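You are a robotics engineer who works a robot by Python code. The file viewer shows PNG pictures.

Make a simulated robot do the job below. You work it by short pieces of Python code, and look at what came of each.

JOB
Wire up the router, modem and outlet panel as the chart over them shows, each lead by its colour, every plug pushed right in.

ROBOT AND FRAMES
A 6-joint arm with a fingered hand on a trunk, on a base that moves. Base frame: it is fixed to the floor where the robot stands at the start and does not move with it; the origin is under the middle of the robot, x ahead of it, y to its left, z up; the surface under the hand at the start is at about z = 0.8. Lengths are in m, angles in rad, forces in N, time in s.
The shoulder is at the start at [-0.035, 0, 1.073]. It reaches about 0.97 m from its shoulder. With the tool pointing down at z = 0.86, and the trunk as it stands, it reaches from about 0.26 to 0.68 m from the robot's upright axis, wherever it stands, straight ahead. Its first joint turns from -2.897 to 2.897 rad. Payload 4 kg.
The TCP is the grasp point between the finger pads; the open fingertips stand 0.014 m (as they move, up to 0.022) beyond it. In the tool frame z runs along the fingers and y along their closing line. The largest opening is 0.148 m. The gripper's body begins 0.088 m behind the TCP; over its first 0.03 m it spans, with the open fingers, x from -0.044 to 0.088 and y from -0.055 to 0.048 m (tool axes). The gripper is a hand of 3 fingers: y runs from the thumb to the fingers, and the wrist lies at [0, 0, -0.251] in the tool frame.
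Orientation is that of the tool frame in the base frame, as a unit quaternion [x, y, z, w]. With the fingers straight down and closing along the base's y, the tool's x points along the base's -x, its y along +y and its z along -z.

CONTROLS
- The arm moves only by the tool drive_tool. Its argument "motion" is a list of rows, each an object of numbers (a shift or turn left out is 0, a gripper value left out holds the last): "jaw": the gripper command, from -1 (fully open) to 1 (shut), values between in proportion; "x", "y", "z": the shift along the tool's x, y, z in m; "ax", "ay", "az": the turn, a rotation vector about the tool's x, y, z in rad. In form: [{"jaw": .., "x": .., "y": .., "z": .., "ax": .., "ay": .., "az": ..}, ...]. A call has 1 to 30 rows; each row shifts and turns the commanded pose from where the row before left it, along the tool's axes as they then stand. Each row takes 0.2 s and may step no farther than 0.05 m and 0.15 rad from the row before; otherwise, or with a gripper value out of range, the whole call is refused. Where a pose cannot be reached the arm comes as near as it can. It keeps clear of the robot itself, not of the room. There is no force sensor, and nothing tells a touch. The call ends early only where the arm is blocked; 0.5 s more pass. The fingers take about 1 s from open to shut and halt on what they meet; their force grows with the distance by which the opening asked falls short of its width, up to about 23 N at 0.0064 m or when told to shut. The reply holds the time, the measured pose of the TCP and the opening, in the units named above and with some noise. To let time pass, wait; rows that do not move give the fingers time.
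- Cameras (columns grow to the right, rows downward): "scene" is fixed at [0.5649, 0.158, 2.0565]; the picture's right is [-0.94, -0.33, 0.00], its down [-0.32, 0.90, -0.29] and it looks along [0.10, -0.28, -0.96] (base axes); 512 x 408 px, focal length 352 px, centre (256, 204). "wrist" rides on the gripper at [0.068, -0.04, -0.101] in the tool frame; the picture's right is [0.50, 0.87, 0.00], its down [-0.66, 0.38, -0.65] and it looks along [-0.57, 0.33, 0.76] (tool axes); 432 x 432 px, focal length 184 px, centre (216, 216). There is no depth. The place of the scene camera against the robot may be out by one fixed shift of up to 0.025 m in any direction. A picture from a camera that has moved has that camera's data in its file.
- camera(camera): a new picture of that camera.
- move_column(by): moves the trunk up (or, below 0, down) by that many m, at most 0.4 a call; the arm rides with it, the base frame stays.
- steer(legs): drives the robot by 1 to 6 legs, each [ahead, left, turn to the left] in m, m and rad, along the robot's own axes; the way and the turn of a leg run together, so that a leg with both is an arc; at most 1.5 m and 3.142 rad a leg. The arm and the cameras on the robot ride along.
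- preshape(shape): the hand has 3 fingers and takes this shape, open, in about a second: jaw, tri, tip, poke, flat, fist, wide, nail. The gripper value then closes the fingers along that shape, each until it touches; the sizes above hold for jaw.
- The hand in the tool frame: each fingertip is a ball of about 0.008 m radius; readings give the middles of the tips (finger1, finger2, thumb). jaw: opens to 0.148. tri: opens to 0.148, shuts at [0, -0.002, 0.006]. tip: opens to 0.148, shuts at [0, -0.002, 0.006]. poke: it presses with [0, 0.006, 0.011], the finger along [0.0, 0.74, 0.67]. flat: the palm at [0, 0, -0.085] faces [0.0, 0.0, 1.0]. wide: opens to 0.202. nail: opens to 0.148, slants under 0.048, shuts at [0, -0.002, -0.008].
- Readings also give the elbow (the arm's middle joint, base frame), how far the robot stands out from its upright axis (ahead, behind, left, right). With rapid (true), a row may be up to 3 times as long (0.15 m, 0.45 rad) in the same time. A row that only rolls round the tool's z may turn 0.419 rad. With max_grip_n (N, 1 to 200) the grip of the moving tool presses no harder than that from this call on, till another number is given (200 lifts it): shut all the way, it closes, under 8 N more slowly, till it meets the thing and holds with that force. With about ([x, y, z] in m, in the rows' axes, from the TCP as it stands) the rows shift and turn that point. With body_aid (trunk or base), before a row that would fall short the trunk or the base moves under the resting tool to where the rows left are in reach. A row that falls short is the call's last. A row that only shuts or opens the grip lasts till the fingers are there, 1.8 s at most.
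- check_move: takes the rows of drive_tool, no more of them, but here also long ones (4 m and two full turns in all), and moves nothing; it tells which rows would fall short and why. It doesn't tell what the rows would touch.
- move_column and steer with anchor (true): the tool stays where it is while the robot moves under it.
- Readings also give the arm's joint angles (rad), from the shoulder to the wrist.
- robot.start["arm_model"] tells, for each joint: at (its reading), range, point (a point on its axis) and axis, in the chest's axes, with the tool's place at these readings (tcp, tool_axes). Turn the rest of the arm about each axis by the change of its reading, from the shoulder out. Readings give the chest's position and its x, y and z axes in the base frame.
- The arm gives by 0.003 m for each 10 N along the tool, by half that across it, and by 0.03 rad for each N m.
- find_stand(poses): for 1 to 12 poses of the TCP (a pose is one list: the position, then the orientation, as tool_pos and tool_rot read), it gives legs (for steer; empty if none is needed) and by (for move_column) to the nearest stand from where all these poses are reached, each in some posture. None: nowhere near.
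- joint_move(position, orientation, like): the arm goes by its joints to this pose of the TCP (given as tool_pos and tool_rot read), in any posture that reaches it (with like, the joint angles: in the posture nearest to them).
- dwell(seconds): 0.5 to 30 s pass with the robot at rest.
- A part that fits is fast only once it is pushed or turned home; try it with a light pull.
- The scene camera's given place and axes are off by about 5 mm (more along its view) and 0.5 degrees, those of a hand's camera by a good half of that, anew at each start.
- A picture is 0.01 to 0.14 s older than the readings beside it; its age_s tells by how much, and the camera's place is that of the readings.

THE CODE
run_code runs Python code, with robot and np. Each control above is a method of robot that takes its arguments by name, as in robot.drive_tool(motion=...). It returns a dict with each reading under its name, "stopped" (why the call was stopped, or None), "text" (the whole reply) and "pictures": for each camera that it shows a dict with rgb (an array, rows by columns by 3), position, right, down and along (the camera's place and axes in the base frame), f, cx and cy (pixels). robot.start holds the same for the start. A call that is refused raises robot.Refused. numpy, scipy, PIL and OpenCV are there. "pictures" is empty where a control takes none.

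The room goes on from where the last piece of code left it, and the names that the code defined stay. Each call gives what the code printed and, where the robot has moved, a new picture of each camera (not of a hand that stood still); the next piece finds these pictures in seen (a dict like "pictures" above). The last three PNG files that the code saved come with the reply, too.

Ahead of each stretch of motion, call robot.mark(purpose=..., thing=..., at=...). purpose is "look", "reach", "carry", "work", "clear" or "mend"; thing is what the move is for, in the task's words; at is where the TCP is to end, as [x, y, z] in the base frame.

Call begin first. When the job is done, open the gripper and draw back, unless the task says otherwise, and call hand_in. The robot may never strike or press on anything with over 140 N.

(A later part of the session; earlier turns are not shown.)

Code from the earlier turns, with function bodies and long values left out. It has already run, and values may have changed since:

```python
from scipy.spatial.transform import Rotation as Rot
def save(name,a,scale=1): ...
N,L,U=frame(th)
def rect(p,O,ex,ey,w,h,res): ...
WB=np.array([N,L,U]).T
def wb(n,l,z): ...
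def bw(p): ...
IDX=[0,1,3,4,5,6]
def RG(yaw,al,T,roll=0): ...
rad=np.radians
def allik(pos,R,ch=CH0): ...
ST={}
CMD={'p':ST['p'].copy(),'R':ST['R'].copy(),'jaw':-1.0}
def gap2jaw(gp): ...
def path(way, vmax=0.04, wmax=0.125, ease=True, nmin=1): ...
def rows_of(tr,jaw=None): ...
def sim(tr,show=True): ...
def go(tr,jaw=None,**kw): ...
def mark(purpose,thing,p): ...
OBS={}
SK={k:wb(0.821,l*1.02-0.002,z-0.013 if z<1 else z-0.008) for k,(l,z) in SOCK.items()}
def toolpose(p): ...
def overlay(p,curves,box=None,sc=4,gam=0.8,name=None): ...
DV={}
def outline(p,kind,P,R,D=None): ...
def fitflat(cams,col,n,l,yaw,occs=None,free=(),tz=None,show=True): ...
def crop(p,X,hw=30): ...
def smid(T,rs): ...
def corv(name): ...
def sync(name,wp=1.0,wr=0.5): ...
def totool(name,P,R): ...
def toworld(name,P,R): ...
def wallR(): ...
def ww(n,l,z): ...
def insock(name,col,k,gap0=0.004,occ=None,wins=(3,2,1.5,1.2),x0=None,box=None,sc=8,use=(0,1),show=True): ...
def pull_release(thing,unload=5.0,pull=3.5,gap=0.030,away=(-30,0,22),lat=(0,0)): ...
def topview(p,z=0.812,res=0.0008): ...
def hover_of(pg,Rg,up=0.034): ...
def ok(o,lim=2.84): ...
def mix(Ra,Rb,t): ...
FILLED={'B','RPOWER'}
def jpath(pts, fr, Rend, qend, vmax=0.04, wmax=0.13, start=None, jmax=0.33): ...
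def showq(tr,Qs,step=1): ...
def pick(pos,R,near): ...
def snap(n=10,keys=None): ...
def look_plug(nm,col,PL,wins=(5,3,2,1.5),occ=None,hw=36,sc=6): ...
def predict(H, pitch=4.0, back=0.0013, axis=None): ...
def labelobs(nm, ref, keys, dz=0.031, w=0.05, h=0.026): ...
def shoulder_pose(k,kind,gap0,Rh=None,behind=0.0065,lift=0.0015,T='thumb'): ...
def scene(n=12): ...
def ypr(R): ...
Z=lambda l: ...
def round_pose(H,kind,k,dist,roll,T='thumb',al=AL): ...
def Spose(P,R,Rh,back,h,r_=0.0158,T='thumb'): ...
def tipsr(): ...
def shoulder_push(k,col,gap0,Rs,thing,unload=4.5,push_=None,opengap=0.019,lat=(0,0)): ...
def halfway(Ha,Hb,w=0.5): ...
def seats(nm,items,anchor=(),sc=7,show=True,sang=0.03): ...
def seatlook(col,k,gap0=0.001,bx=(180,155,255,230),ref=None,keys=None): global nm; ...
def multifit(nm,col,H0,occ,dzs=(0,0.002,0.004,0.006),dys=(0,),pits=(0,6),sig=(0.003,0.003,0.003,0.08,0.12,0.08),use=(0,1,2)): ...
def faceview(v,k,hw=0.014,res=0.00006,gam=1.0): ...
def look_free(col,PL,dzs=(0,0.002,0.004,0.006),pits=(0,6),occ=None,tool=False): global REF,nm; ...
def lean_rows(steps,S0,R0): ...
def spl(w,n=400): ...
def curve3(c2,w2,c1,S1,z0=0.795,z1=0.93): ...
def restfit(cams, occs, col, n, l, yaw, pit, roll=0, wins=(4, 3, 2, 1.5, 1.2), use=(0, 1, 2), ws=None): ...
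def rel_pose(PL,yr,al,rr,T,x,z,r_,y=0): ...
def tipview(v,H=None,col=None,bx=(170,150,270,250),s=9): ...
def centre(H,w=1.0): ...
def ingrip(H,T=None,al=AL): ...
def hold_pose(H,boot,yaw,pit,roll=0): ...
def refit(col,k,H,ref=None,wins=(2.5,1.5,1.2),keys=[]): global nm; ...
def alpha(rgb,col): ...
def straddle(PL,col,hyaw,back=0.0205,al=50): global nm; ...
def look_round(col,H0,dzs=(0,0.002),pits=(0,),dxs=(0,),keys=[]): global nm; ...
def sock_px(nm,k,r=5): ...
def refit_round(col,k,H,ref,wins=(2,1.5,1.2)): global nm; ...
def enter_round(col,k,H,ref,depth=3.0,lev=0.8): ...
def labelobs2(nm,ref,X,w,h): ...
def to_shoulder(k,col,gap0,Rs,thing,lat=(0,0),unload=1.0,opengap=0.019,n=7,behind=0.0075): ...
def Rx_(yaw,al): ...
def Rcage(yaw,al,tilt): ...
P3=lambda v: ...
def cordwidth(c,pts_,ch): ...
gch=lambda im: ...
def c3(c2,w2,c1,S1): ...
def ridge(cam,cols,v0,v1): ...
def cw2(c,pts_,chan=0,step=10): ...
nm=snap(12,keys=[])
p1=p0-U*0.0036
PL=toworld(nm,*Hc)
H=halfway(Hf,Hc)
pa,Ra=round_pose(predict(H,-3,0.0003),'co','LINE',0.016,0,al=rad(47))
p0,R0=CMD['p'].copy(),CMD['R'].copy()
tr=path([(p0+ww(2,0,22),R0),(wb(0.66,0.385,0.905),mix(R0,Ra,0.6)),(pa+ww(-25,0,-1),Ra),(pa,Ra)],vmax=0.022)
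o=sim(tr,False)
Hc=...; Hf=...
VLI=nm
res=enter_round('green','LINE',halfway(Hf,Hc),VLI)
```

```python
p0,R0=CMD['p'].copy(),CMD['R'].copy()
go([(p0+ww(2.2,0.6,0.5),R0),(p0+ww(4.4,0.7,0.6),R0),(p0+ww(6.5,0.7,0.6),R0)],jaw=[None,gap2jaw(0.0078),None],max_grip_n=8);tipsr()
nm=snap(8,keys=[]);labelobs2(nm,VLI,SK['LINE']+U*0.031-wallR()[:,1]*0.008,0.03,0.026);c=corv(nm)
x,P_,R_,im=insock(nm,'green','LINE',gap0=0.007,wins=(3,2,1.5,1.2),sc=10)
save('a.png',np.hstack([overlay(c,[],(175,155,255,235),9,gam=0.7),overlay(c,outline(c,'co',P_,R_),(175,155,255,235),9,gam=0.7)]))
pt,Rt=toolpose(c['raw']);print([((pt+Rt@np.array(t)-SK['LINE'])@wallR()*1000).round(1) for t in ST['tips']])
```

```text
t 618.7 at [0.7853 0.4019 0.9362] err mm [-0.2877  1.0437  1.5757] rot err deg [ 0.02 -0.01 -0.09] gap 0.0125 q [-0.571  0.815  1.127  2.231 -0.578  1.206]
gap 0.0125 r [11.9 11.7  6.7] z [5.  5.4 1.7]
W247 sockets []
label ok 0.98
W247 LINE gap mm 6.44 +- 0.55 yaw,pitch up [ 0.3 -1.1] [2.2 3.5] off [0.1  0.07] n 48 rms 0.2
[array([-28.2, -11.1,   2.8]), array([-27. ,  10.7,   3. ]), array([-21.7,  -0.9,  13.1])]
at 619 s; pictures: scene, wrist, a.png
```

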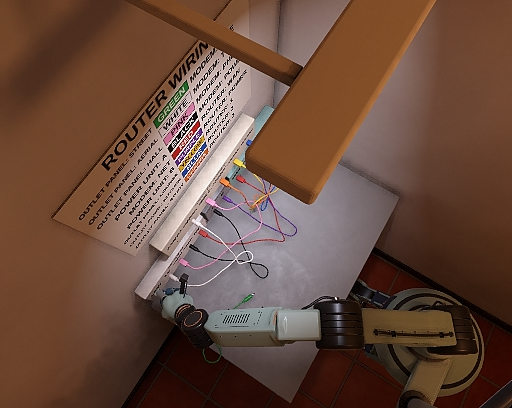

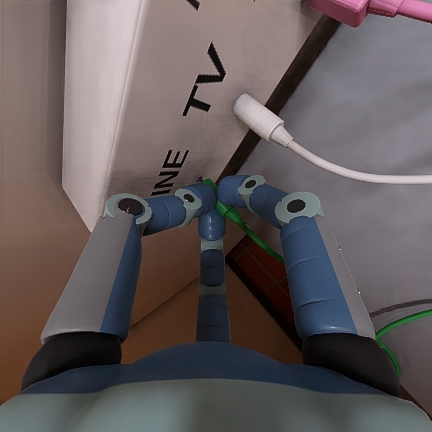

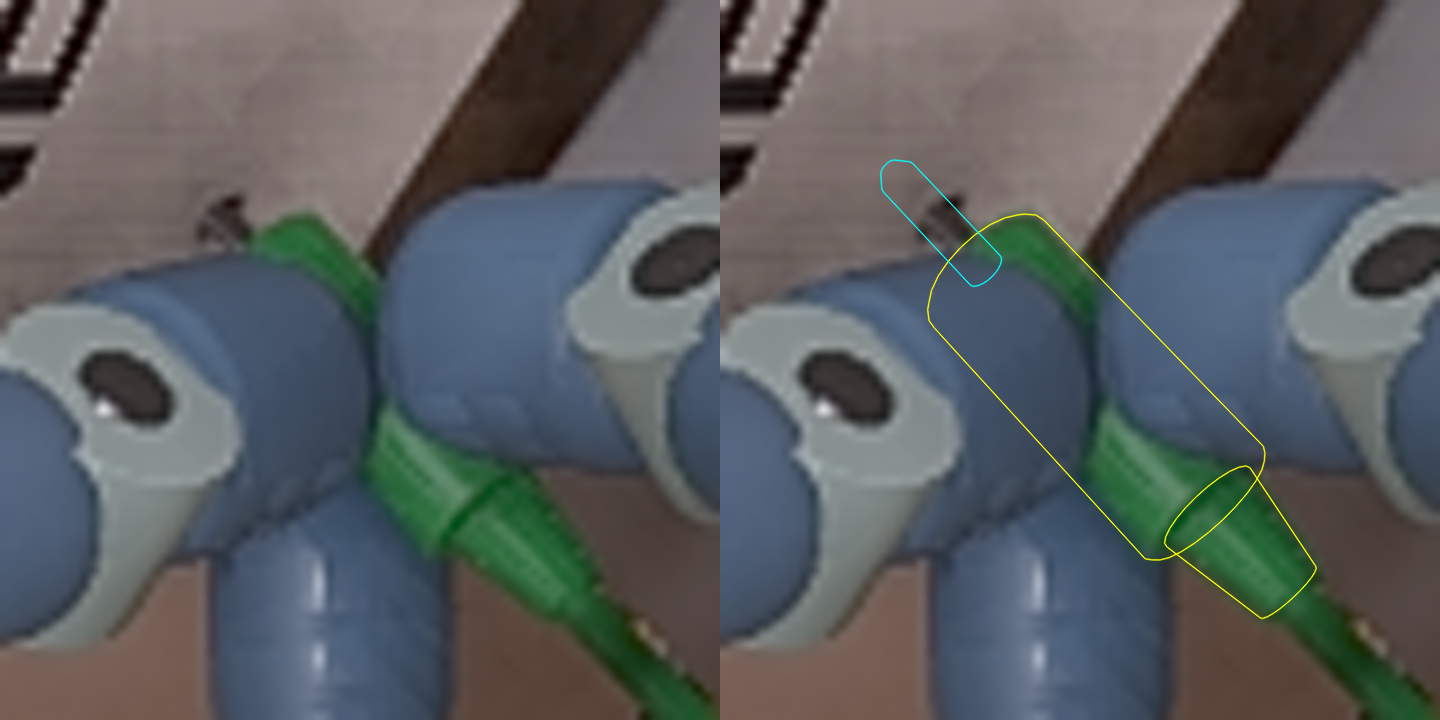

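```python
sync(nm,0.7,0.3)
Rs=wallR()@WB.T@RG(0,rad(65),'thumb',0)
print(shoulder_push('LINE','green',0.008,Rs,"green lead's plug into socket LINE",unload=1.0,push_=15.5))
seatlook('green','LINE',0.001,bx=(170,145,255,230),ref=VLI)
pt,Rt=toolpose(corv(nm)['raw']);print('S',((pt+Rt@smid('thumb',0.0105)-SK['LINE'])@wallR()*1000).round(1))
```

```text
sync mm [-0.9629 -0.3099  0.0844] deg [-0.    0.02 -0.09]
t 622.3 at [0.7736 0.4039 0.9287] err mm [-7.6225  3.1565 -0.0213] rot err deg [-0.16  0.31  0.23] gap 0.0094 q [-0.618  0.806  1.442  1.093 -0.668  2.335]
gap 0.0094 r [11.7  9.3  6.2] z [5.1 4.7 3.2]
True
W248 sockets ['LINE']
gap 0.0094 r [11.7  9.3  6.2] z [5.1 4.7 3.2]
view fit [ 0.8  2.6 -0.6 -0.7 -0.4  0.   0.1  0.1  1.4 -0.4]
1
[array([-39.4,  -6. ,  -5.4]), array([-38.6,  10.5,  -2.6]), array([-35.1,   2.2,   8.2])]
sync mm [-9.4535  2.5024  0.125 ] deg [-0.16  0.26  0.31]
W248 LINE gap mm -0.96 +- 1.68 yaw,pitch up [-1.5  0.7] [2.6 3.6] off [-0.04 -0.09] n 36 rms 0.24
S [-37.7   2.6  -3.3]
at 622 s; pictures: scene, wrist, a.png
```

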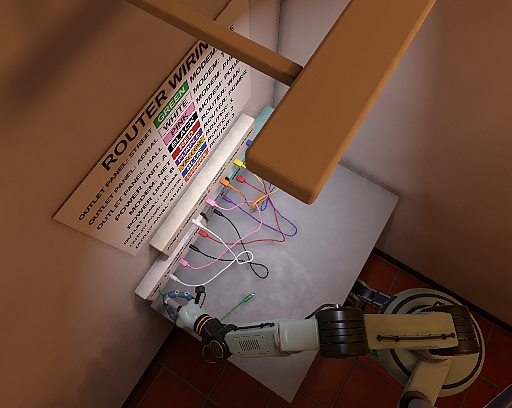

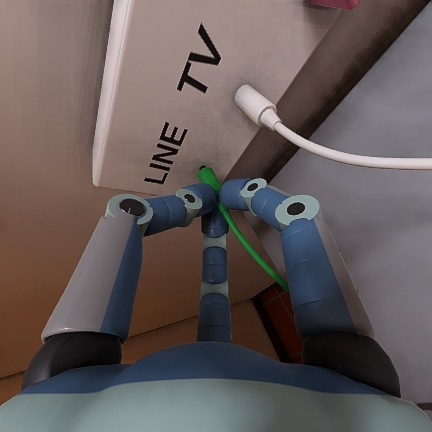

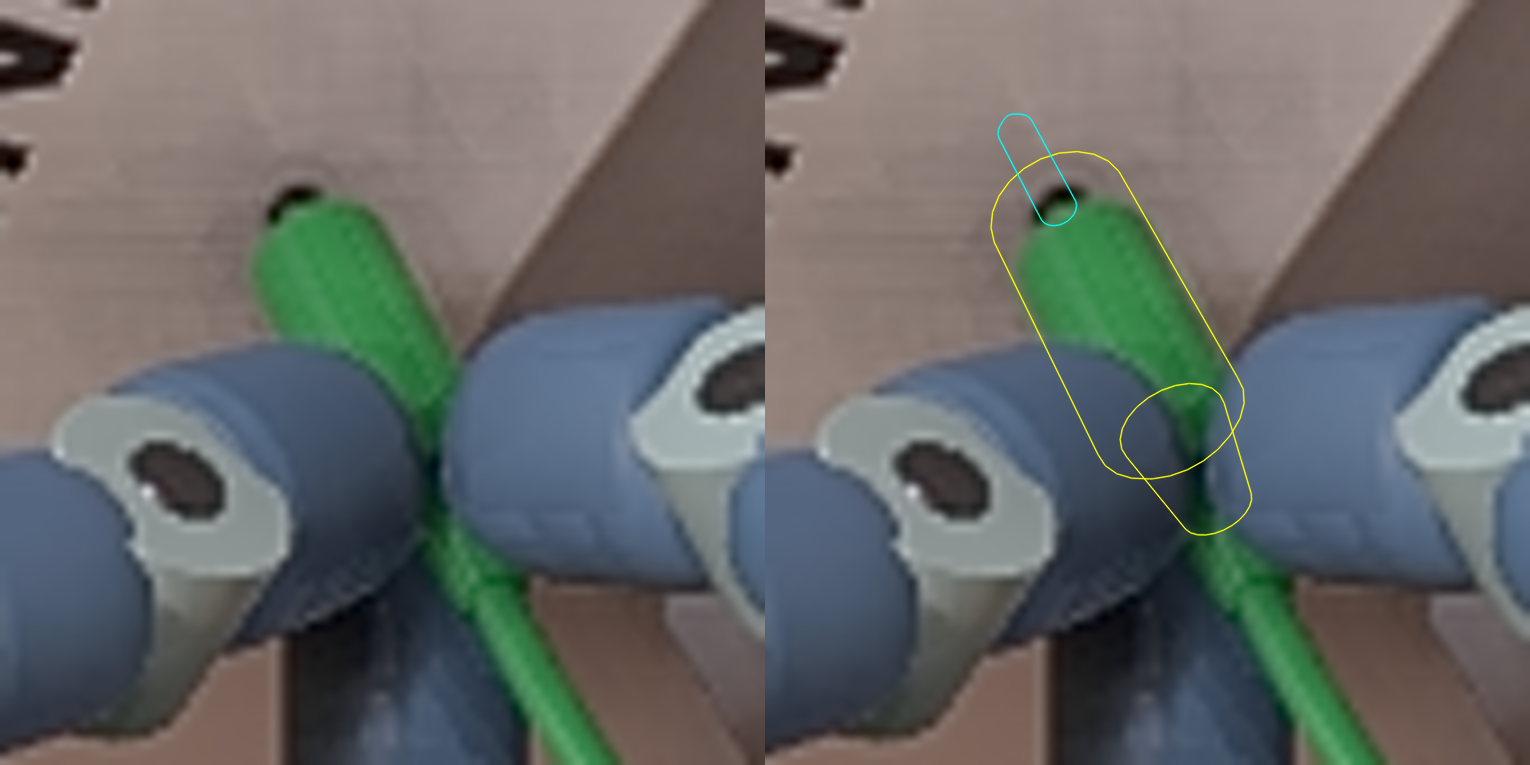

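```python
def clean(nm):
    for kk in [kk for kk in OBS if kk[0]==nm]: del OBS[kk]
    DV.pop(nm,None)
clean(nm);labelobs(nm,VLI,['LINE']);c=corv(nm);W_=wallR()
for g0 in (0.005,0.007): x,P_,R_,im=insock(nm,'green','LINE',gap0=g0,wins=(3,2,1.5,1.2),sc=10)
ims=[]
for g0,yw,pt_ in ((0.006,0,0),(0.006,-3,0),(0.006,-3,4)):
    R=W_@Rot.from_euler('ZY',[rad(yw),-rad(pt_)]).as_matrix();tip=SK['LINE']+W_[:,0]*0.002;P=tip-R[:,0]*(g0+0.002)
    ims.append(overlay(c,outline(c,'co',P,R)+[(SK['LINE'],(255,0,0))],(185,160,240,225),9,gam=0.7))
save('a.png',np.hstack(ims))
pt,Rt=toolpose(c['raw']);print([((pt+Rt@np.array(t)-SK['LINE'])@wallR()*1000).round(1) for t in ST['tips']],bw(pt-CMD['p'])*1000)
```

```text
W248 LINE gap mm 6.78 +- 0.64 yaw,pitch up [ 1.3 -2. ] [0.9 1.2] off [ 0.17 -0.1 ] n 59 rms 0.24
W248 LINE gap mm 5.27 +- 0.6 yaw,pitch up [-4.3  5.3] [1.5 1.8] off [0.06 0.03] n 63 rms 0.23
[array([-38.8,  -5.9,  -5.5]), array([-38.1,  10.7,  -2.7]), array([-34.6,   2.4,   8.1])] [-8.9148  2.6883  0.0154]
at 622 s; pictures: a.png
```

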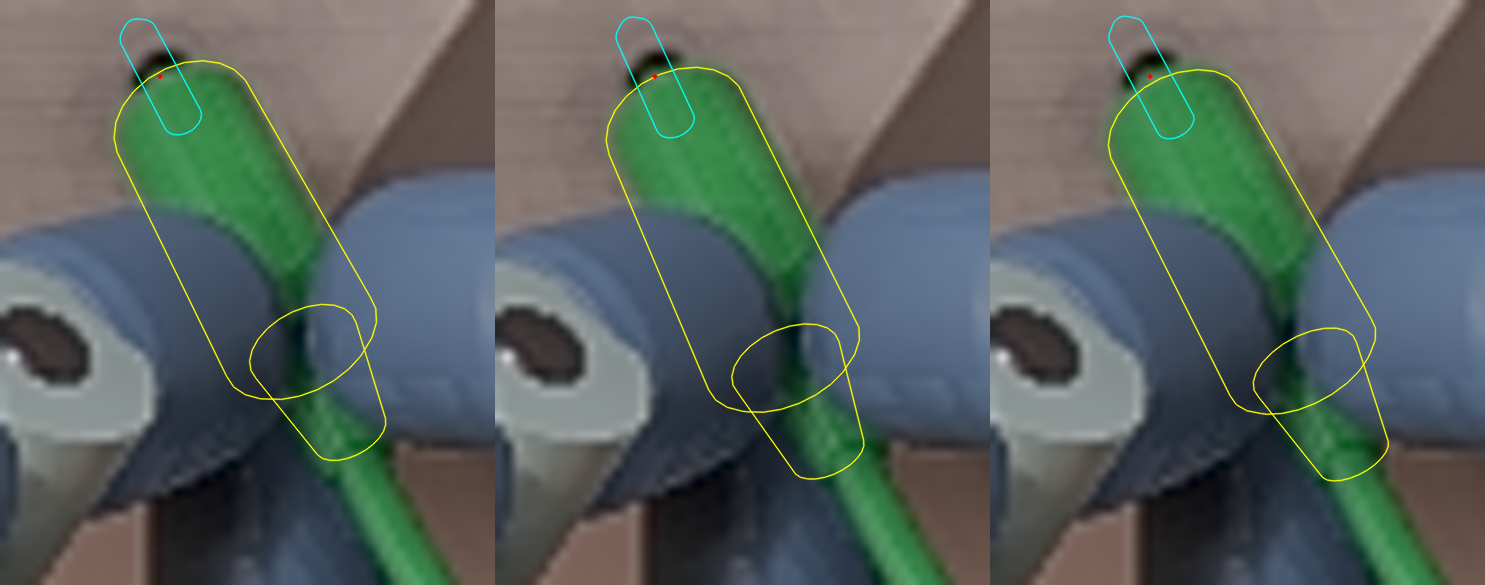

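```python
R0=CMD['R'].copy();p0=CMD['p'].copy()
ps=shoulder_pose('LINE','co',0.0057,Rh=R0,behind=0.0095,lift=-0.0030)+ww(0,-2.0,0)
print(bw(ps-p0)*1000)
mark("mend","green lead's plug into socket LINE",ps+ww(9,0,0))
a=p0+ww(-8.5,-1.0,0.5)
go([(a,R0),(a,R0),(ps,R0),(ps,R0),(ps+ww(0.5,0,0),R0)],jaw=[None,gap2jaw(0.015),None,gap2jaw(0.003),None],max_grip_n=15);tipsr()
def midlook(col,k,ref,g0,bx=(170,145,255,230)):
    global nm
    nm=snap(10,keys=[]);clean(nm);labelobs(nm,ref,[k]);c=corv(nm)
    x,P_,R_,im=insock(nm,col,k,gap0=g0,wins=(3,2,1.5,1.2),sc=10)
    pt,Rt=toolpose(c['raw']);print([((pt+Rt@np.array(t)-SK[k])@wallR()*1000).round(1) for t in ST['tips']],'S',((pt+Rt@smid('thumb',0.0105)-SK[k])@wallR()*1000).round(1),'vs cmd',(bw(pt-CMD['p'])*1000).round(1))
    save('a.png',np.hstack([overlay(c,[],bx,9,gam=0.7),overlay(c,outline(c,'co',SK[k]-wallR()[:,0]*max(x[0],0),wallR()),bx,9,gam=0.7)]))
    return x
x=midlook('green','LINE',VLI,0.005)
```

```text
[-15.1832  -2.1236   0.4   ]
t 624.6 at [0.7684 0.4025 0.9297] err mm [1.9392 3.8979 0.5787] rot err deg [-0.21 -0.17  0.25] gap 0.0056 q [-0.621  0.792  1.478  1.065 -0.689  2.372]
gap 0.0056 r [ 8.2 10.2  4.8] z [4.7 4.5 2.8]
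W249 sockets ['LINE']
W249 LINE gap mm 6.31 +- 0.69 yaw,pitch up [ 2.  -2.9] [1.  1.6] off [-0.08 -0.27] n 49 rms 0.18
[array([-41.3,  -8.1,   0.6]), array([-42.3,   9.5,  -1.1]), array([-40.3,   0.2,   7.2])] S [-41.9  -0.1  -3.2] vs cmd [ 1.   1.9 -0.2]
at 625 s; pictures: scene, wrist, a.png
```

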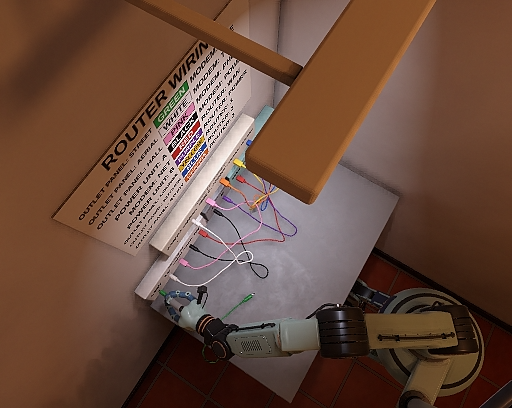

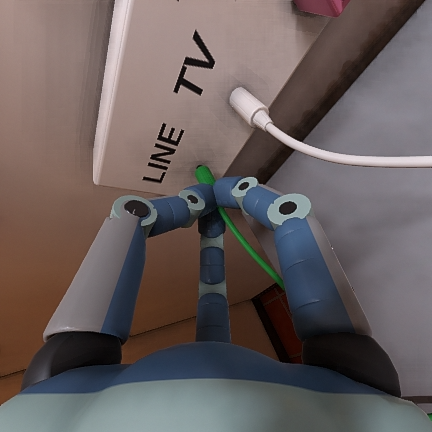

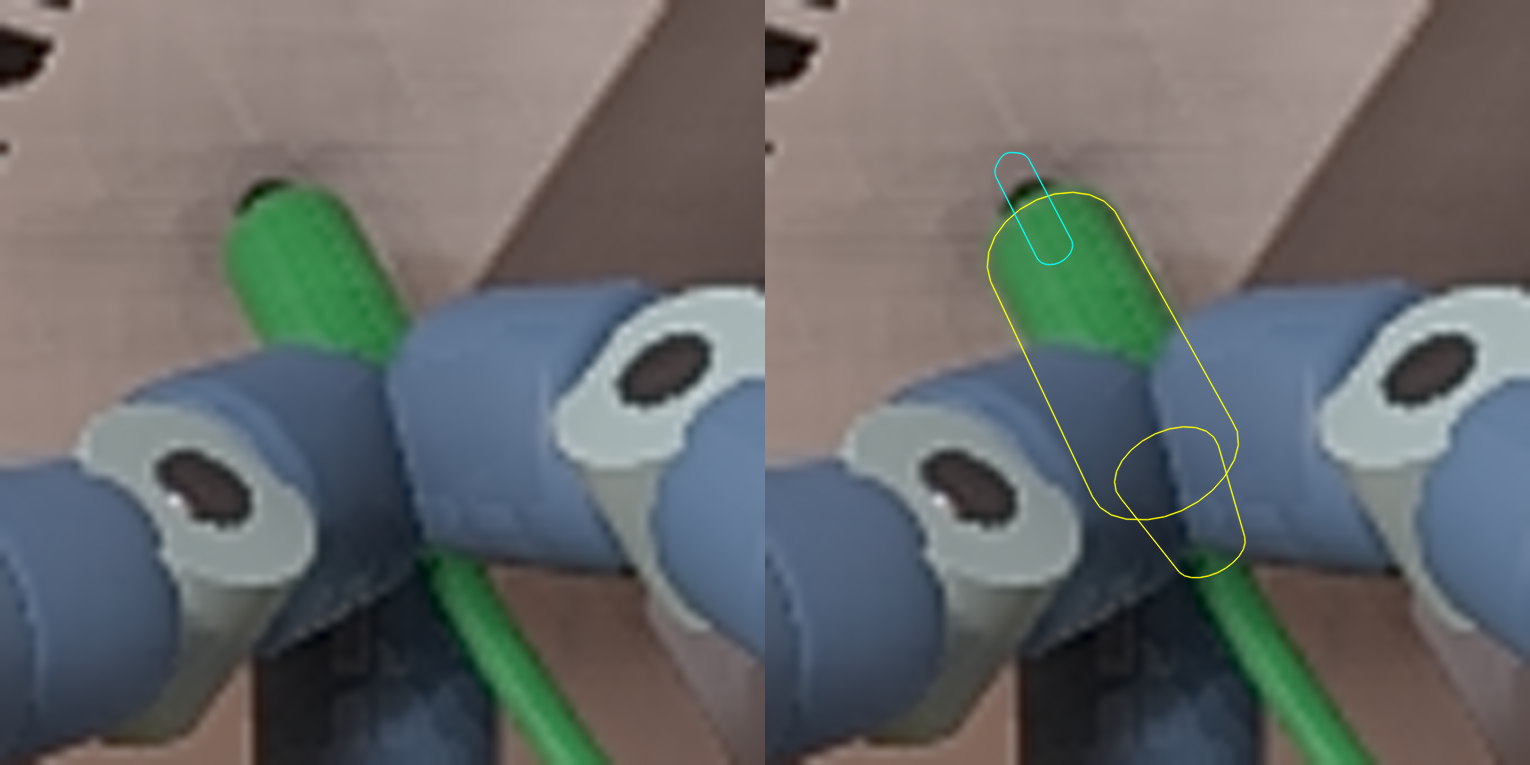

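```python
p0,R0=CMD['p'].copy(),CMD['R'].copy()
mark("work","green lead's plug into socket LINE",p0+ww(9,0,1))
go([(p0+ww(2,0,0.9),R0),(p0+ww(5.5,0,1.1),R0),(p0+ww(9,0,1.1),R0),(p0+ww(12.5,0,1.1),R0)])
x=midlook('green','LINE',VLI,0.001)
```

```text
t 625.9 at [0.7751 0.4003 0.9318] err mm [-3.9082  1.6266  1.5787] rot err deg [-0.18  0.13  0.3 ] gap 0.0056 q [-0.613  0.801  1.445  1.086 -0.667  2.339]
W250 sockets []
W250 LINE gap mm 0.47 +- 0.48 yaw,pitch up [ 2.4 -3.1] [0.8 0.9] off [-0.27 -0.29] n 52 rms 0.17
[array([-34.7, -10.1,  -0.1]), array([-34.6,   7.8,  -0. ]), array([-34.4,  -0.5,   8.2])] S [-34.5  -0.8  -0.9] vs cmd [-4.1  1.1  1. ]
at 626 s; pictures: scene, wrist, a.png
```

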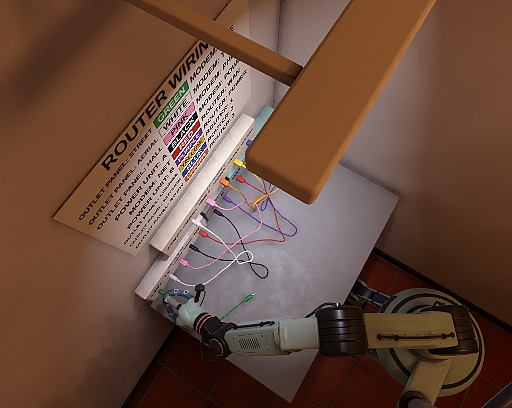

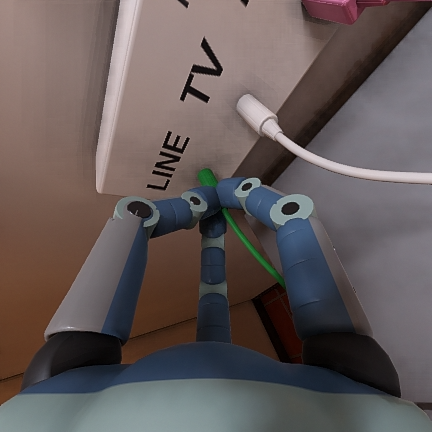

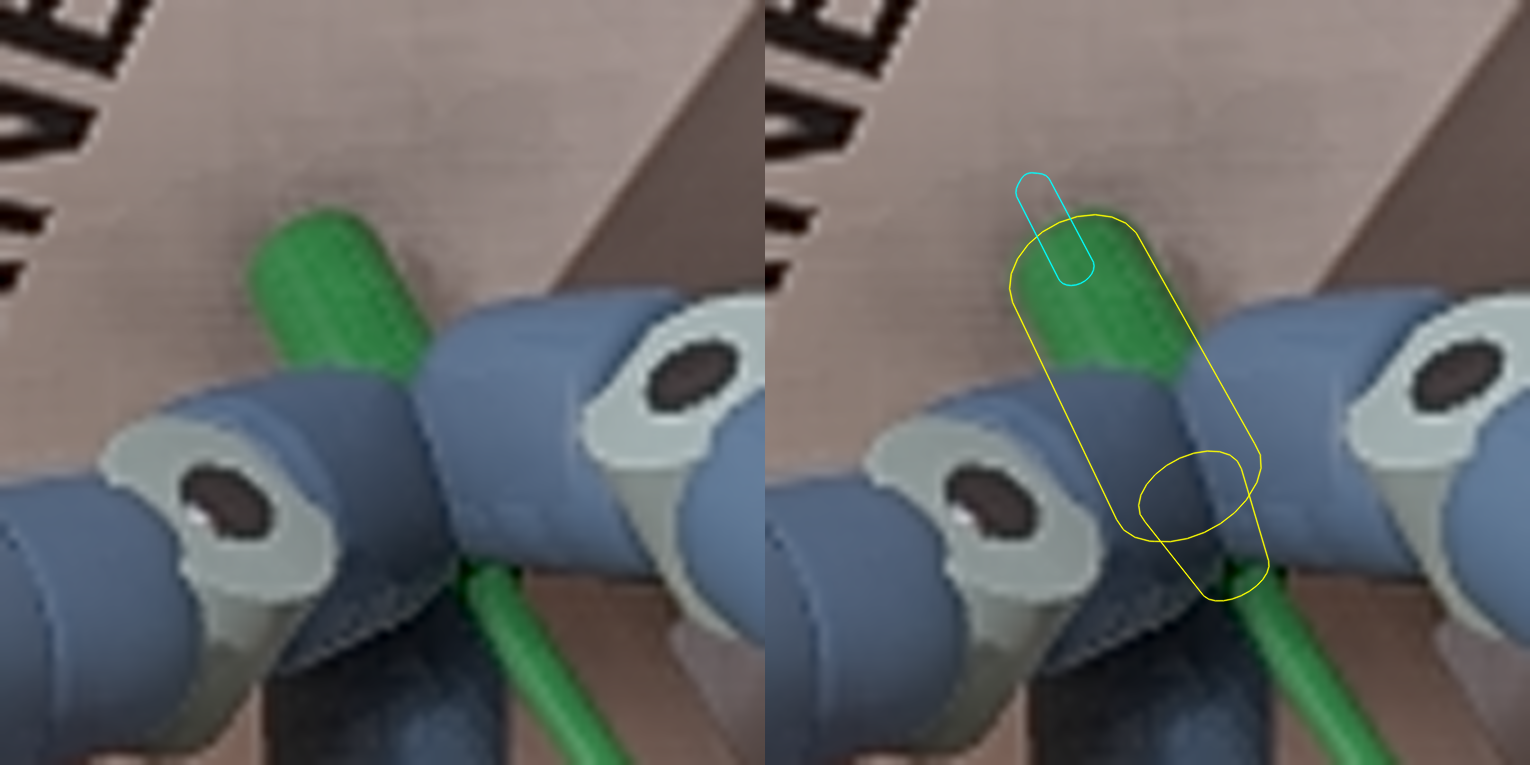

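```python
p0,R0=CMD['p'].copy(),CMD['R'].copy();prev=nm
go([(p0+ww(3.2,0.4,-0.2),R0)])
x=midlook('green','LINE',VLI,0.0)
W_=wallR();O=SK['LINE']+W_[:,1]*0.02+U*0.045
save('b.png',np.hstack([rect(corv(n_),O,-W_[:,1],-U,0.04,0.065,0.0001) for n_ in (prev,nm)]).astype(np.uint8))
sc=scene(10);save('c.png',topview(sc))
```

```text
t 626.6 at [0.7761 0.4013 0.9311] err mm [-6.0914  2.1508  1.0787] rot err deg [-0.31  0.11  0.21] gap 0.0046 q [-0.613  0.805  1.436  1.094 -0.663  2.328]
W251 sockets []
W251 LINE gap mm 0.27 +- 0.47 yaw,pitch up [ 1.5 -3.9] [1.  0.9] off [-0.11 -0.19] n 51 rms 0.19
[array([-34.8,  -9.2,   0.6]), array([-33.6,   8.6,   0.5]), array([-34.2,  -0. ,   7.6])] S [-33.5  -0.   -0.4] vs cmd [-6.3  1.5  1.7]
at 627 s; pictures: scene, wrist, a.png, b.png, c.png
```

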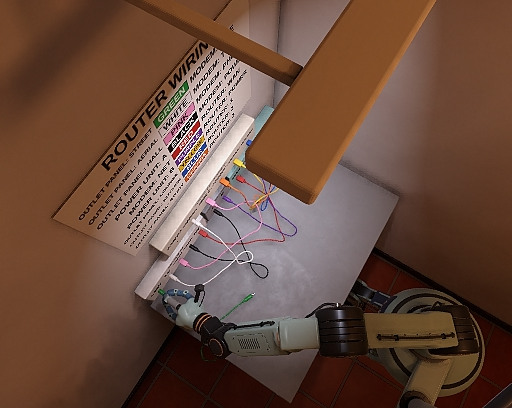

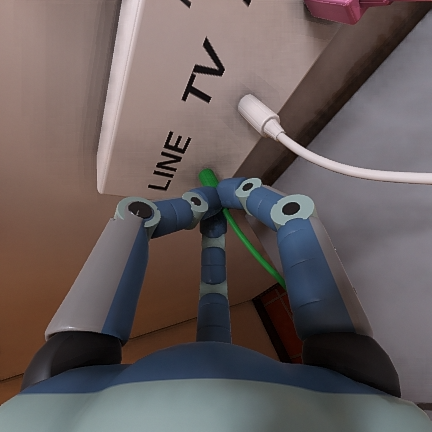

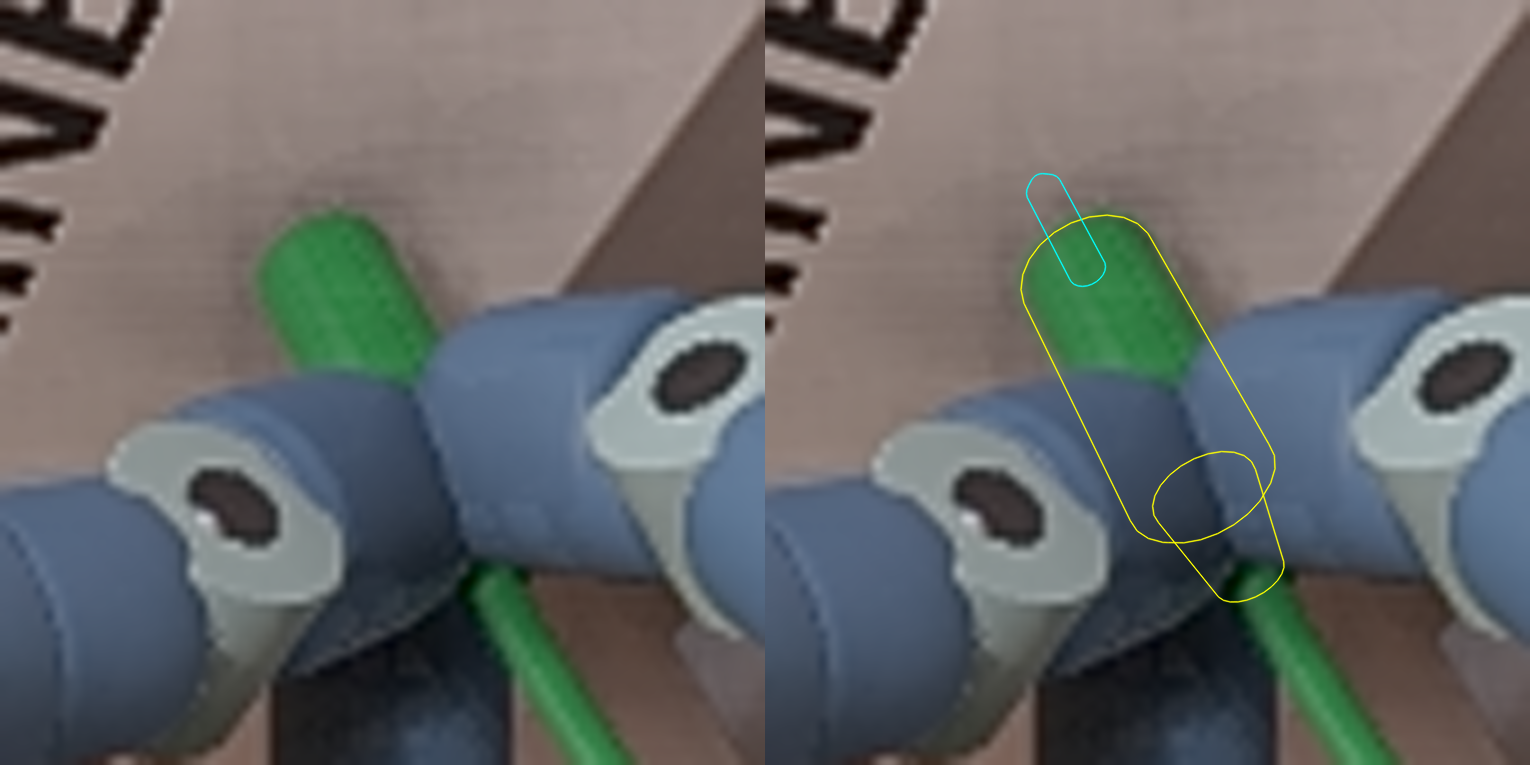

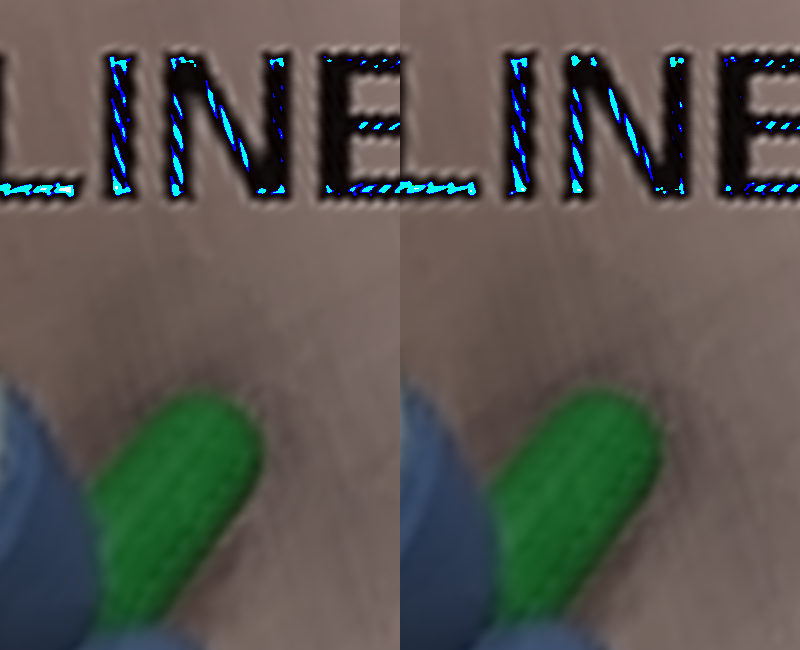

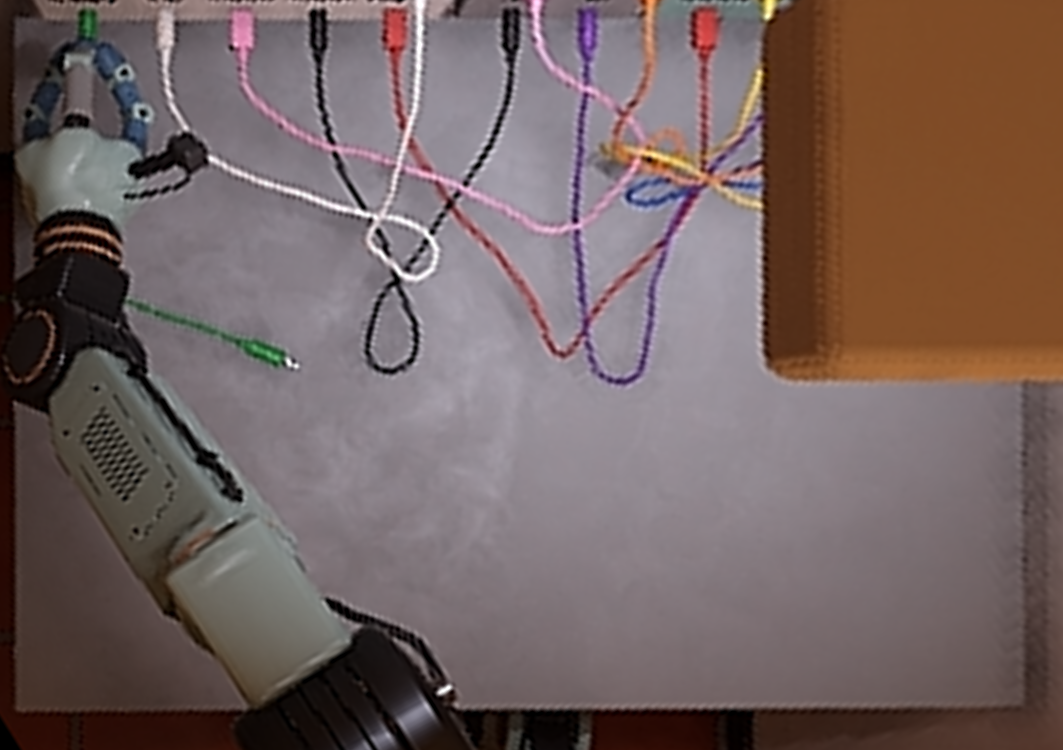

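```python
pull_release("green lead's plug in socket LINE",unload=7.0,pull=3.5,gap=0.030,away=(-28,0,38),lat=(0,1.0))
nm=snap(10,keys=[]);clean(nm);print(labelobs(nm,VLI,['LINE']));c=corv(nm);VLI2=nm
seats(nm,[('green','LINE'),('white','TV'),('pink','PHONE')],show=False)
bx=crop(c,SK['LINE']-N*0.014,34)
save('a.png',np.hstack([overlay(c,[],bx,9,gam=0.7),overlay(c,outline(c,'co',SK['LINE'],wallR()),bx,9,gam=0.7)]))
sc=scene(10);save('b.png',topview(sc))
P,R,D=fitflat([sc],'green',0.563,0.253,rad(-112));PL=(P,R)
for al in (50,45,40):
    Rh=RG(rad(float(ypr(PL[1])[0])),rad(al),'thumb');pg=Spose(*PL,Rh,0.024,0.0077)
    print(al,bw(pg-0.251*Rh[:,2]).round(3),[q[IDX].round(2) for q in allik(pg,Rh,ST['ch'])])
print([(j.get('range')) for j in robot.start['arm_model']['joints']] if isinstance(robot.start['arm_model'],dict) and 'joints' in robot.start['arm_model'] else robot.start['arm_model'])
```

```text
t 627.5 at [0.774  0.3992 0.9316] err mm [2.3286 0.1185 0.5787] rot err deg [-0.05  0.03  0.27] gap 0.0041 q [-0.614  0.796  1.459  1.077 -0.674  2.351]
t 629.2 at [0.7468 0.402  0.97  ] err mm [3.1167 3.1421 0.9787] rot err deg [-0.05  0.03  0.27] gap 0.0289 q [-0.651  0.682  1.566  1.122 -0.698  2.323]
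W252 sockets []
1
cam [-0.1  -0.09  0.12  0.67  0.96 -0.58]
LINE green gap -0.32 +- 0.58 yaw,pitch [0.7 0.5] n 49
TV white gap -0.77 +- 0.59 yaw,pitch [-0.2  0.3] n 78
PHONE pink gap 1.27 +- 0.59 yaw,pitch [ 0.5 -1.4] n 138
green front at [0.5628 0.255  0.8064] yaw -112.8 table 0.8 {'Lb': np.float64(28.2), 'w': np.float64(12.8), 'h': np.float64(12.8)} rms 0.203
50 [0.646 0.454 0.979] [array([-0.59,  1.25,  0.66, -0.53,  1.87, -0.5 ]), array([-0.59,  1.25,  0.66,  2.61, -1.87,  2.64])]
45 [0.64  0.439 0.995] [array([-0.58,  1.15,  0.82, -0.49,  1.73, -0.47]), array([-0.58,  1.15,  0.82,  2.66, -1.73,  2.68])]
40 [0.634 0.424 1.009] [array([-0.57,  1.07,  0.95, -0.45,  1.61, -0.45]), array([-0.57,  1.07,  0.95,  2.69, -1.61,  2.69])]
{'at': [0.33057, -0.15202, 0.0, 1.42401, 0.05533, 1.70868, -1.88932], 'range': [[-2.86234, 2.86234], [-1.46608, 2.05949], [0.0, 0.0], [0.03491, 2.56563], [-2.86234, 2.86234], [-2.00713, 2.00713], [-3.00197, 3.00197]], 'point': [[0.03, 0.0, -0.1675], [0.03, 0.0, 0.0], [0.0139, 0.0055, 0.111], [0.0119, 0.0062, 0.3758], [0.1013, -0.0245, 0.4447], [0.3137, -0.0974, 0.5139], [0.3255, -0.0974, 0.4449]], 'axis': [[0.0, 0.0, -1.0], [0.3246, 0.9459, 0.0], [0.0, 0.0, 0.0], [0.3246, 0.9459, 0.0], [0.9039, -0.3102, 0.2944], [0.3087, 0.9497, 0.0529], [0.1689, 0.0, -0.9856]], 'slides': [False, False, False, False, False, False, False], 'tcp': [0.3561, -0.0974, 0.2668], 'tool_axes': [[-0.9856, -0.0001, -0.1689], [-0.0001, 1.0, 0.0], [0.1689, 0.0, -0.9856]]}
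at 629 s; pictures: scene, wrist, a.png, b.png
```

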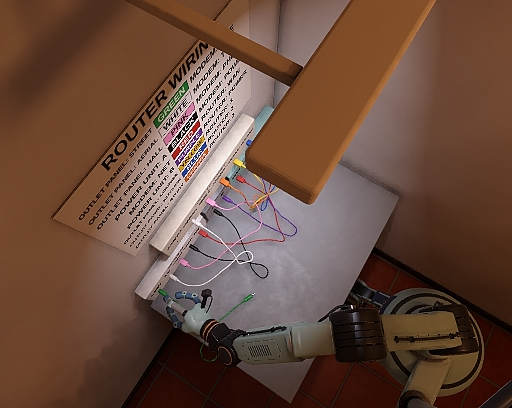

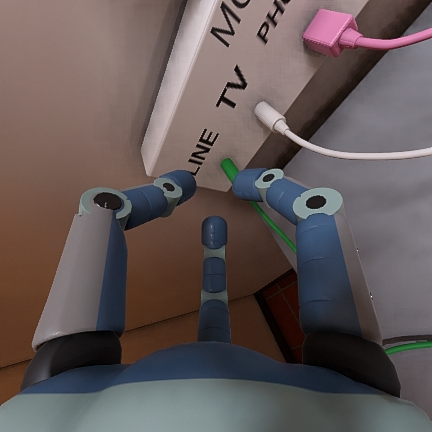

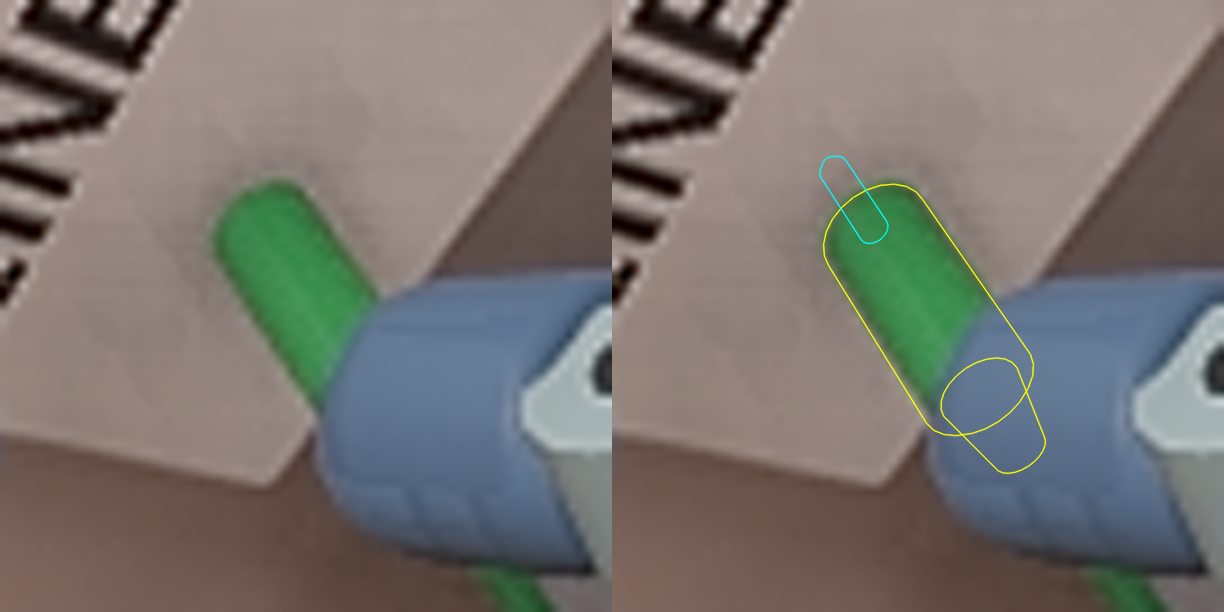

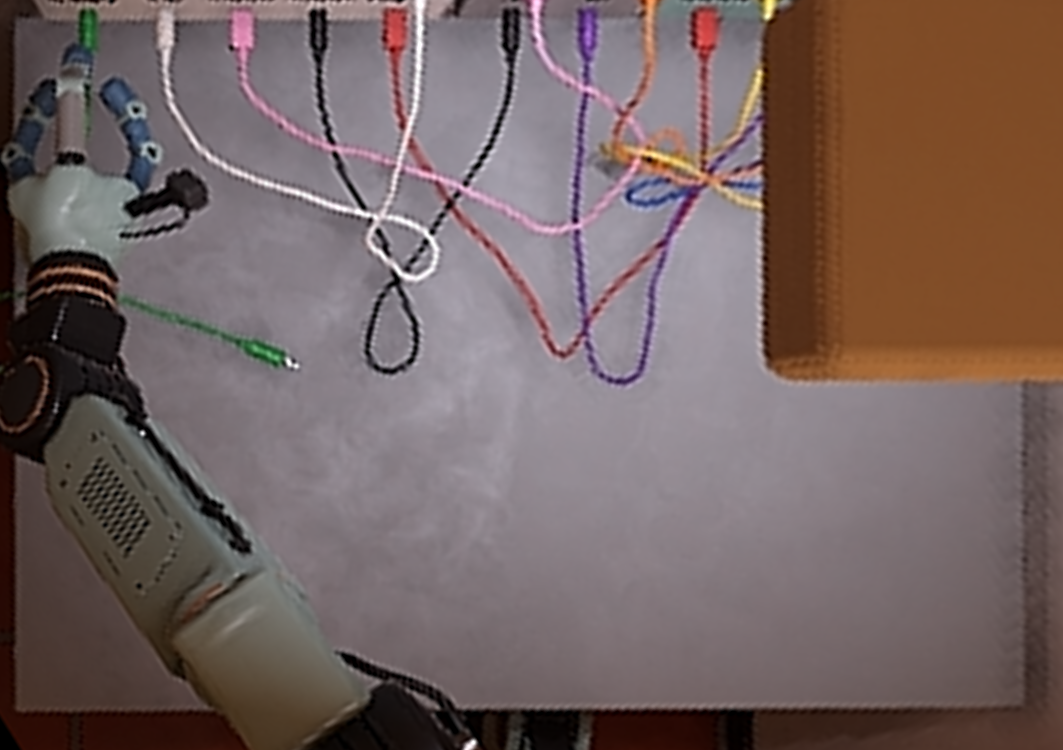

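```python
FILLED.add('LINE');sync(nm,0.8)
hy=float(ypr(PL[1])[0]);Rh=RG(rad(hy),rad(50),'thumb');pg=Spose(*PL,Rh,0.024,0.0125);ph=hover_of(pg,Rh,0.024)
qe=pick(ph,Rh,np.r_[0,0,0,0,2.6,-1.8,2.6]);print(qe[IDX])
tr,Qs=jpath([wb(0.695,0.365,0.985),wb(0.61,0.30,0.945),ph+ww(3,3,30),ph],[0.22,0.7,0.99,1.0],Rh,qe)
showq(tr,Qs);o=sim(tr,False);print(ok(o),o[-1].round(2))
p2=Spose(*PL,Rh,0.024,0.0077)
r=robot.check_move(motion=rows_of(tr+[(p2,Rh)],None));print(r['text'])
for v in ('W212','W213','W214','W215'):
    seats(v,[('pink','PHONE')],show=False)
```

```text
sync mm [2.0502 1.8735 0.2848] deg [-0.08  0.04  0.31]
[-0.6139  1.1971  0.6831  2.6224 -1.9004  2.6516]
[-0.67  0.66  1.59  1.18 -0.75  2.34] [0.735 0.393 0.975] wrist [0.51 0.4  1.08] z [ 0.91 -0.04 -0.42]
[-0.7   0.64  1.62  1.29 -0.84  2.37] [0.718 0.381 0.981] wrist [0.49 0.41 1.09] z [ 0.9  -0.12 -0.42]
[-0.73  0.63  1.62  1.4  -0.92  2.39] [0.702 0.37  0.985] wrist [0.48 0.42 1.09] z [ 0.88 -0.21 -0.43]
[-0.75  0.64  1.61  1.5  -1.01  2.41] [0.687 0.359 0.985] wrist [0.48 0.44 1.09] z [ 0.85 -0.3  -0.44]
[-0.77  0.65  1.58  1.61 -1.09  2.43] [0.675 0.348 0.982] wrist [0.47 0.45 1.1 ] z [ 0.8  -0.39 -0.45]
[-0.78  0.67  1.54  1.7  -1.17  2.46] [0.663 0.337 0.978] wrist [0.48 0.46 1.1 ] z [ 0.75 -0.48 -0.47]
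[-0.79  0.7   1.49  1.8  -1.24  2.48] [0.652 0.327 0.973] wrist [0.48 0.47 1.09] z [ 0.68 -0.55 -0.48]
[-0.79  0.73  1.44  1.89 -1.32  2.5 ] [0.641 0.318 0.967] wrist [0.49 0.47 1.09] z [ 0.6  -0.62 -0.5 ]
[-0.78  0.76  1.38  1.98 -1.39  2.51] [0.631 0.311 0.961] wrist [0.5  0.48 1.09] z [ 0.52 -0.68 -0.52]
[-0.77  0.8   1.3   2.07 -1.46  2.53] [0.621 0.304 0.954] wrist [0.52 0.49 1.09] z [ 0.42 -0.72 -0.54]
[-0.76  0.83  1.23  2.16 -1.53  2.55] [0.612 0.3   0.946] wrist [0.53 0.49 1.09] z [ 0.32 -0.76 -0.57]
[-0.74  0.88  1.14  2.24 -1.6   2.57] [0.602 0.298 0.938] wrist [0.55 0.49 1.09] z [ 0.22 -0.77 -0.59]
[-0.72  0.92  1.05  2.33 -1.67  2.59] [0.594 0.297 0.929] wrist [0.57 0.49 1.08] z [ 0.11 -0.78 -0.62]
[-0.69  0.97  0.96  2.42 -1.74  2.61] [0.586 0.295 0.918] wrist [0.59 0.49 1.08] z [-0.01 -0.77 -0.64]
[-0.67  1.03  0.87  2.51 -1.81  2.63] [0.578 0.294 0.905] wrist [0.61 0.48 1.07] z [-0.12 -0.74 -0.66]
[-0.63  1.1   0.76  2.59 -1.88  2.65] [0.57  0.292 0.884] wrist [0.63 0.47 1.05] z [-0.24 -0.71 -0.66]
[-0.62  1.17  0.71  2.62 -1.9   2.65] [0.565 0.29  0.858] wrist [0.64 0.47 1.02] z [-0.29 -0.71 -0.65]
[-0.61  1.2   0.68  2.62 -1.9   2.65] [0.565 0.289 0.846] wrist [0.64 0.47 1.01] z [-0.3  -0.71 -0.64]
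True [-0.61  1.2   0.68  2.62 -1.9   2.65  0.    0.56  0.29  0.85  0.64  0.47  1.01]
every row is in reach
fingertips at the last pose, as now bent (base frame): [[0.605, 0.157, 0.804], [0.638, 0.133, 0.804], [0.608, 0.127, 0.83]]
cam [ 0.    0.01 -0.04 -0.33  0.77  1.19]
PHONE pink gap 0.51 +- 0.36 yaw,pitch [ 0.8 -1.5] n 123
cam [ 0.07  0.07 -0.01  0.36 -0.88  1.81]
PHONE pink gap -0.12 +- 0.55 yaw,pitch [ 1.  -1.1] n 125
cam [ 0.08  0.05 -0.11 -0.86  0.26 -0.47]
PHONE pink gap -0.59 +- 0.54 yaw,pitch [ 0.9 -1.1] n 130
cam [-0.22  0.01  0.01  0.28  1.01  0.44]
PHONE pink gap 0.31 +- 0.54 yaw,pitch [ 1.  -0.1] n 93
at 629 s; pictures: scene, wrist
```

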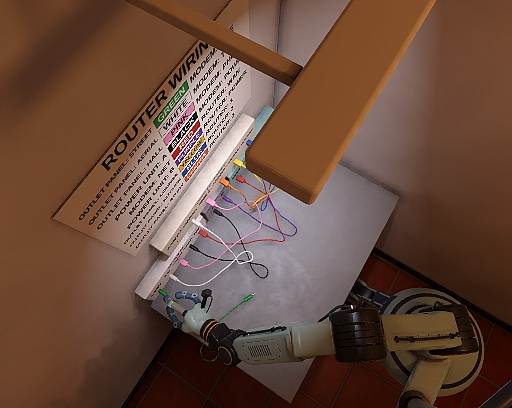

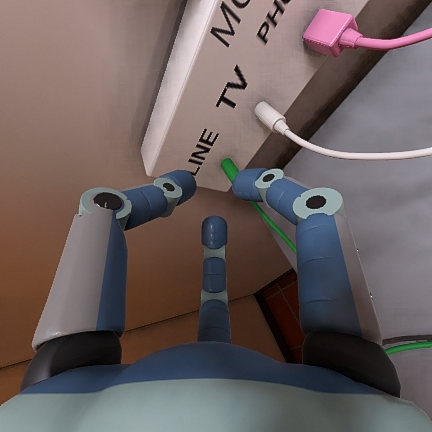

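```python
mark("reach","green lead's other plug",pg)
go(tr,jaw=gap2jaw(0.028),max_grip_n=200)
nm=snap(12,keys=[]);PL=look_plug(nm,'green',PL,wins=(5,3,2,1.5));sync(nm,1.0);print(bw(PL[0]),ypr(PL[1]))
```

```text
t 633.2 at [0.5666 0.2913 0.8445] err mm [ 1.881   2.3612 -1.7799] rot err deg [ 0.18 -0.24  0.22] gap 0.029 q [-0.618  1.208  0.665  2.621 -1.902  2.651]
W253 sockets []
green front [0.5626 0.2531 0.8064] yaw -112.3 table 0.8 {} rms px 0.26 [84]
sync mm [ 0.8936  2.5661 -1.9581] deg [ 0.16 -0.29  0.18]
[0.5626 0.2531 0.8064] [-112.3    0.     0. ]
at 633 s; pictures: scene, wrist, a.png
```

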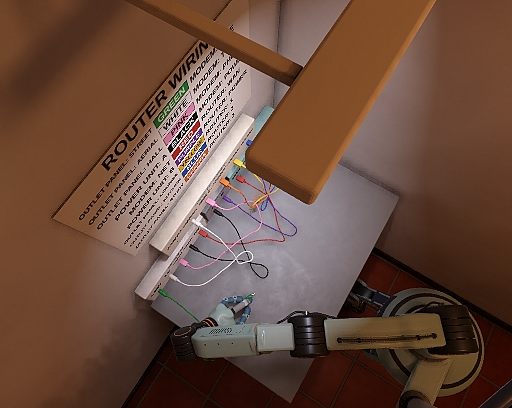

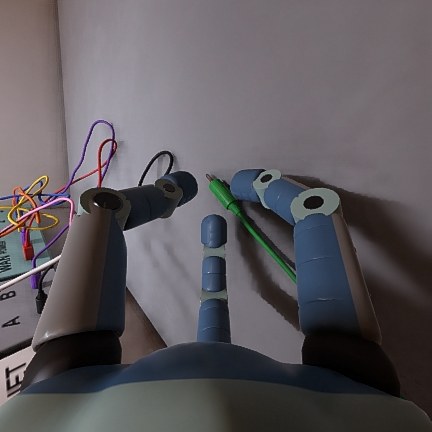

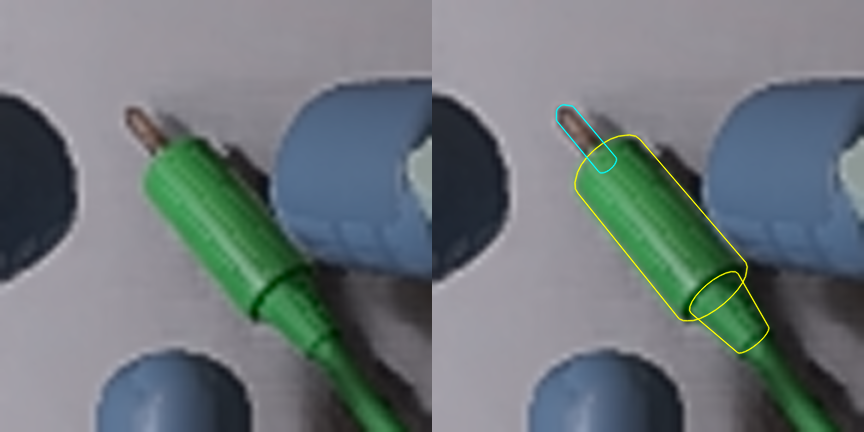

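```python
hy=-112.3;PL0=PL
K=straddle(PL,'green',hy,back=0.024);print(bw(K[0]),ypr(K[1]),(ST['tips']*1000).round(1))
```

```text
t 634.3 at [0.5703 0.2755 0.8232] err mm [-0.3749 -0.0908  0.9201] rot err deg [-0.2   0.1  -0.44] gap 0.029 q [-0.59   1.222  0.698  2.611 -1.857  2.648]
W254 sockets []
green front [0.565  0.2529 0.8064] yaw -110.0 table 0.8 {} rms px 0.22 [59]
sync mm [-0.3253 -1.8276  1.9932] deg [-0.16  0.07 -0.33]
plug vs hand: yaw,pitch up,roll [ 2.5 -0.1 -0. ]  tips [[-24.0, -20.7, 6.7], [-22.3, 18.0, 6.5], [-3.0, -2.1, 31.9]]
[0.565  0.2529 0.8064] [-110.    0.    0.] [[ 19.3  10.8   5.8]
 [-19.4  10.9   5.9]
 [ -0.2 -21.5   5.1]]
at 634 s; pictures: scene, wrist, a.png
```

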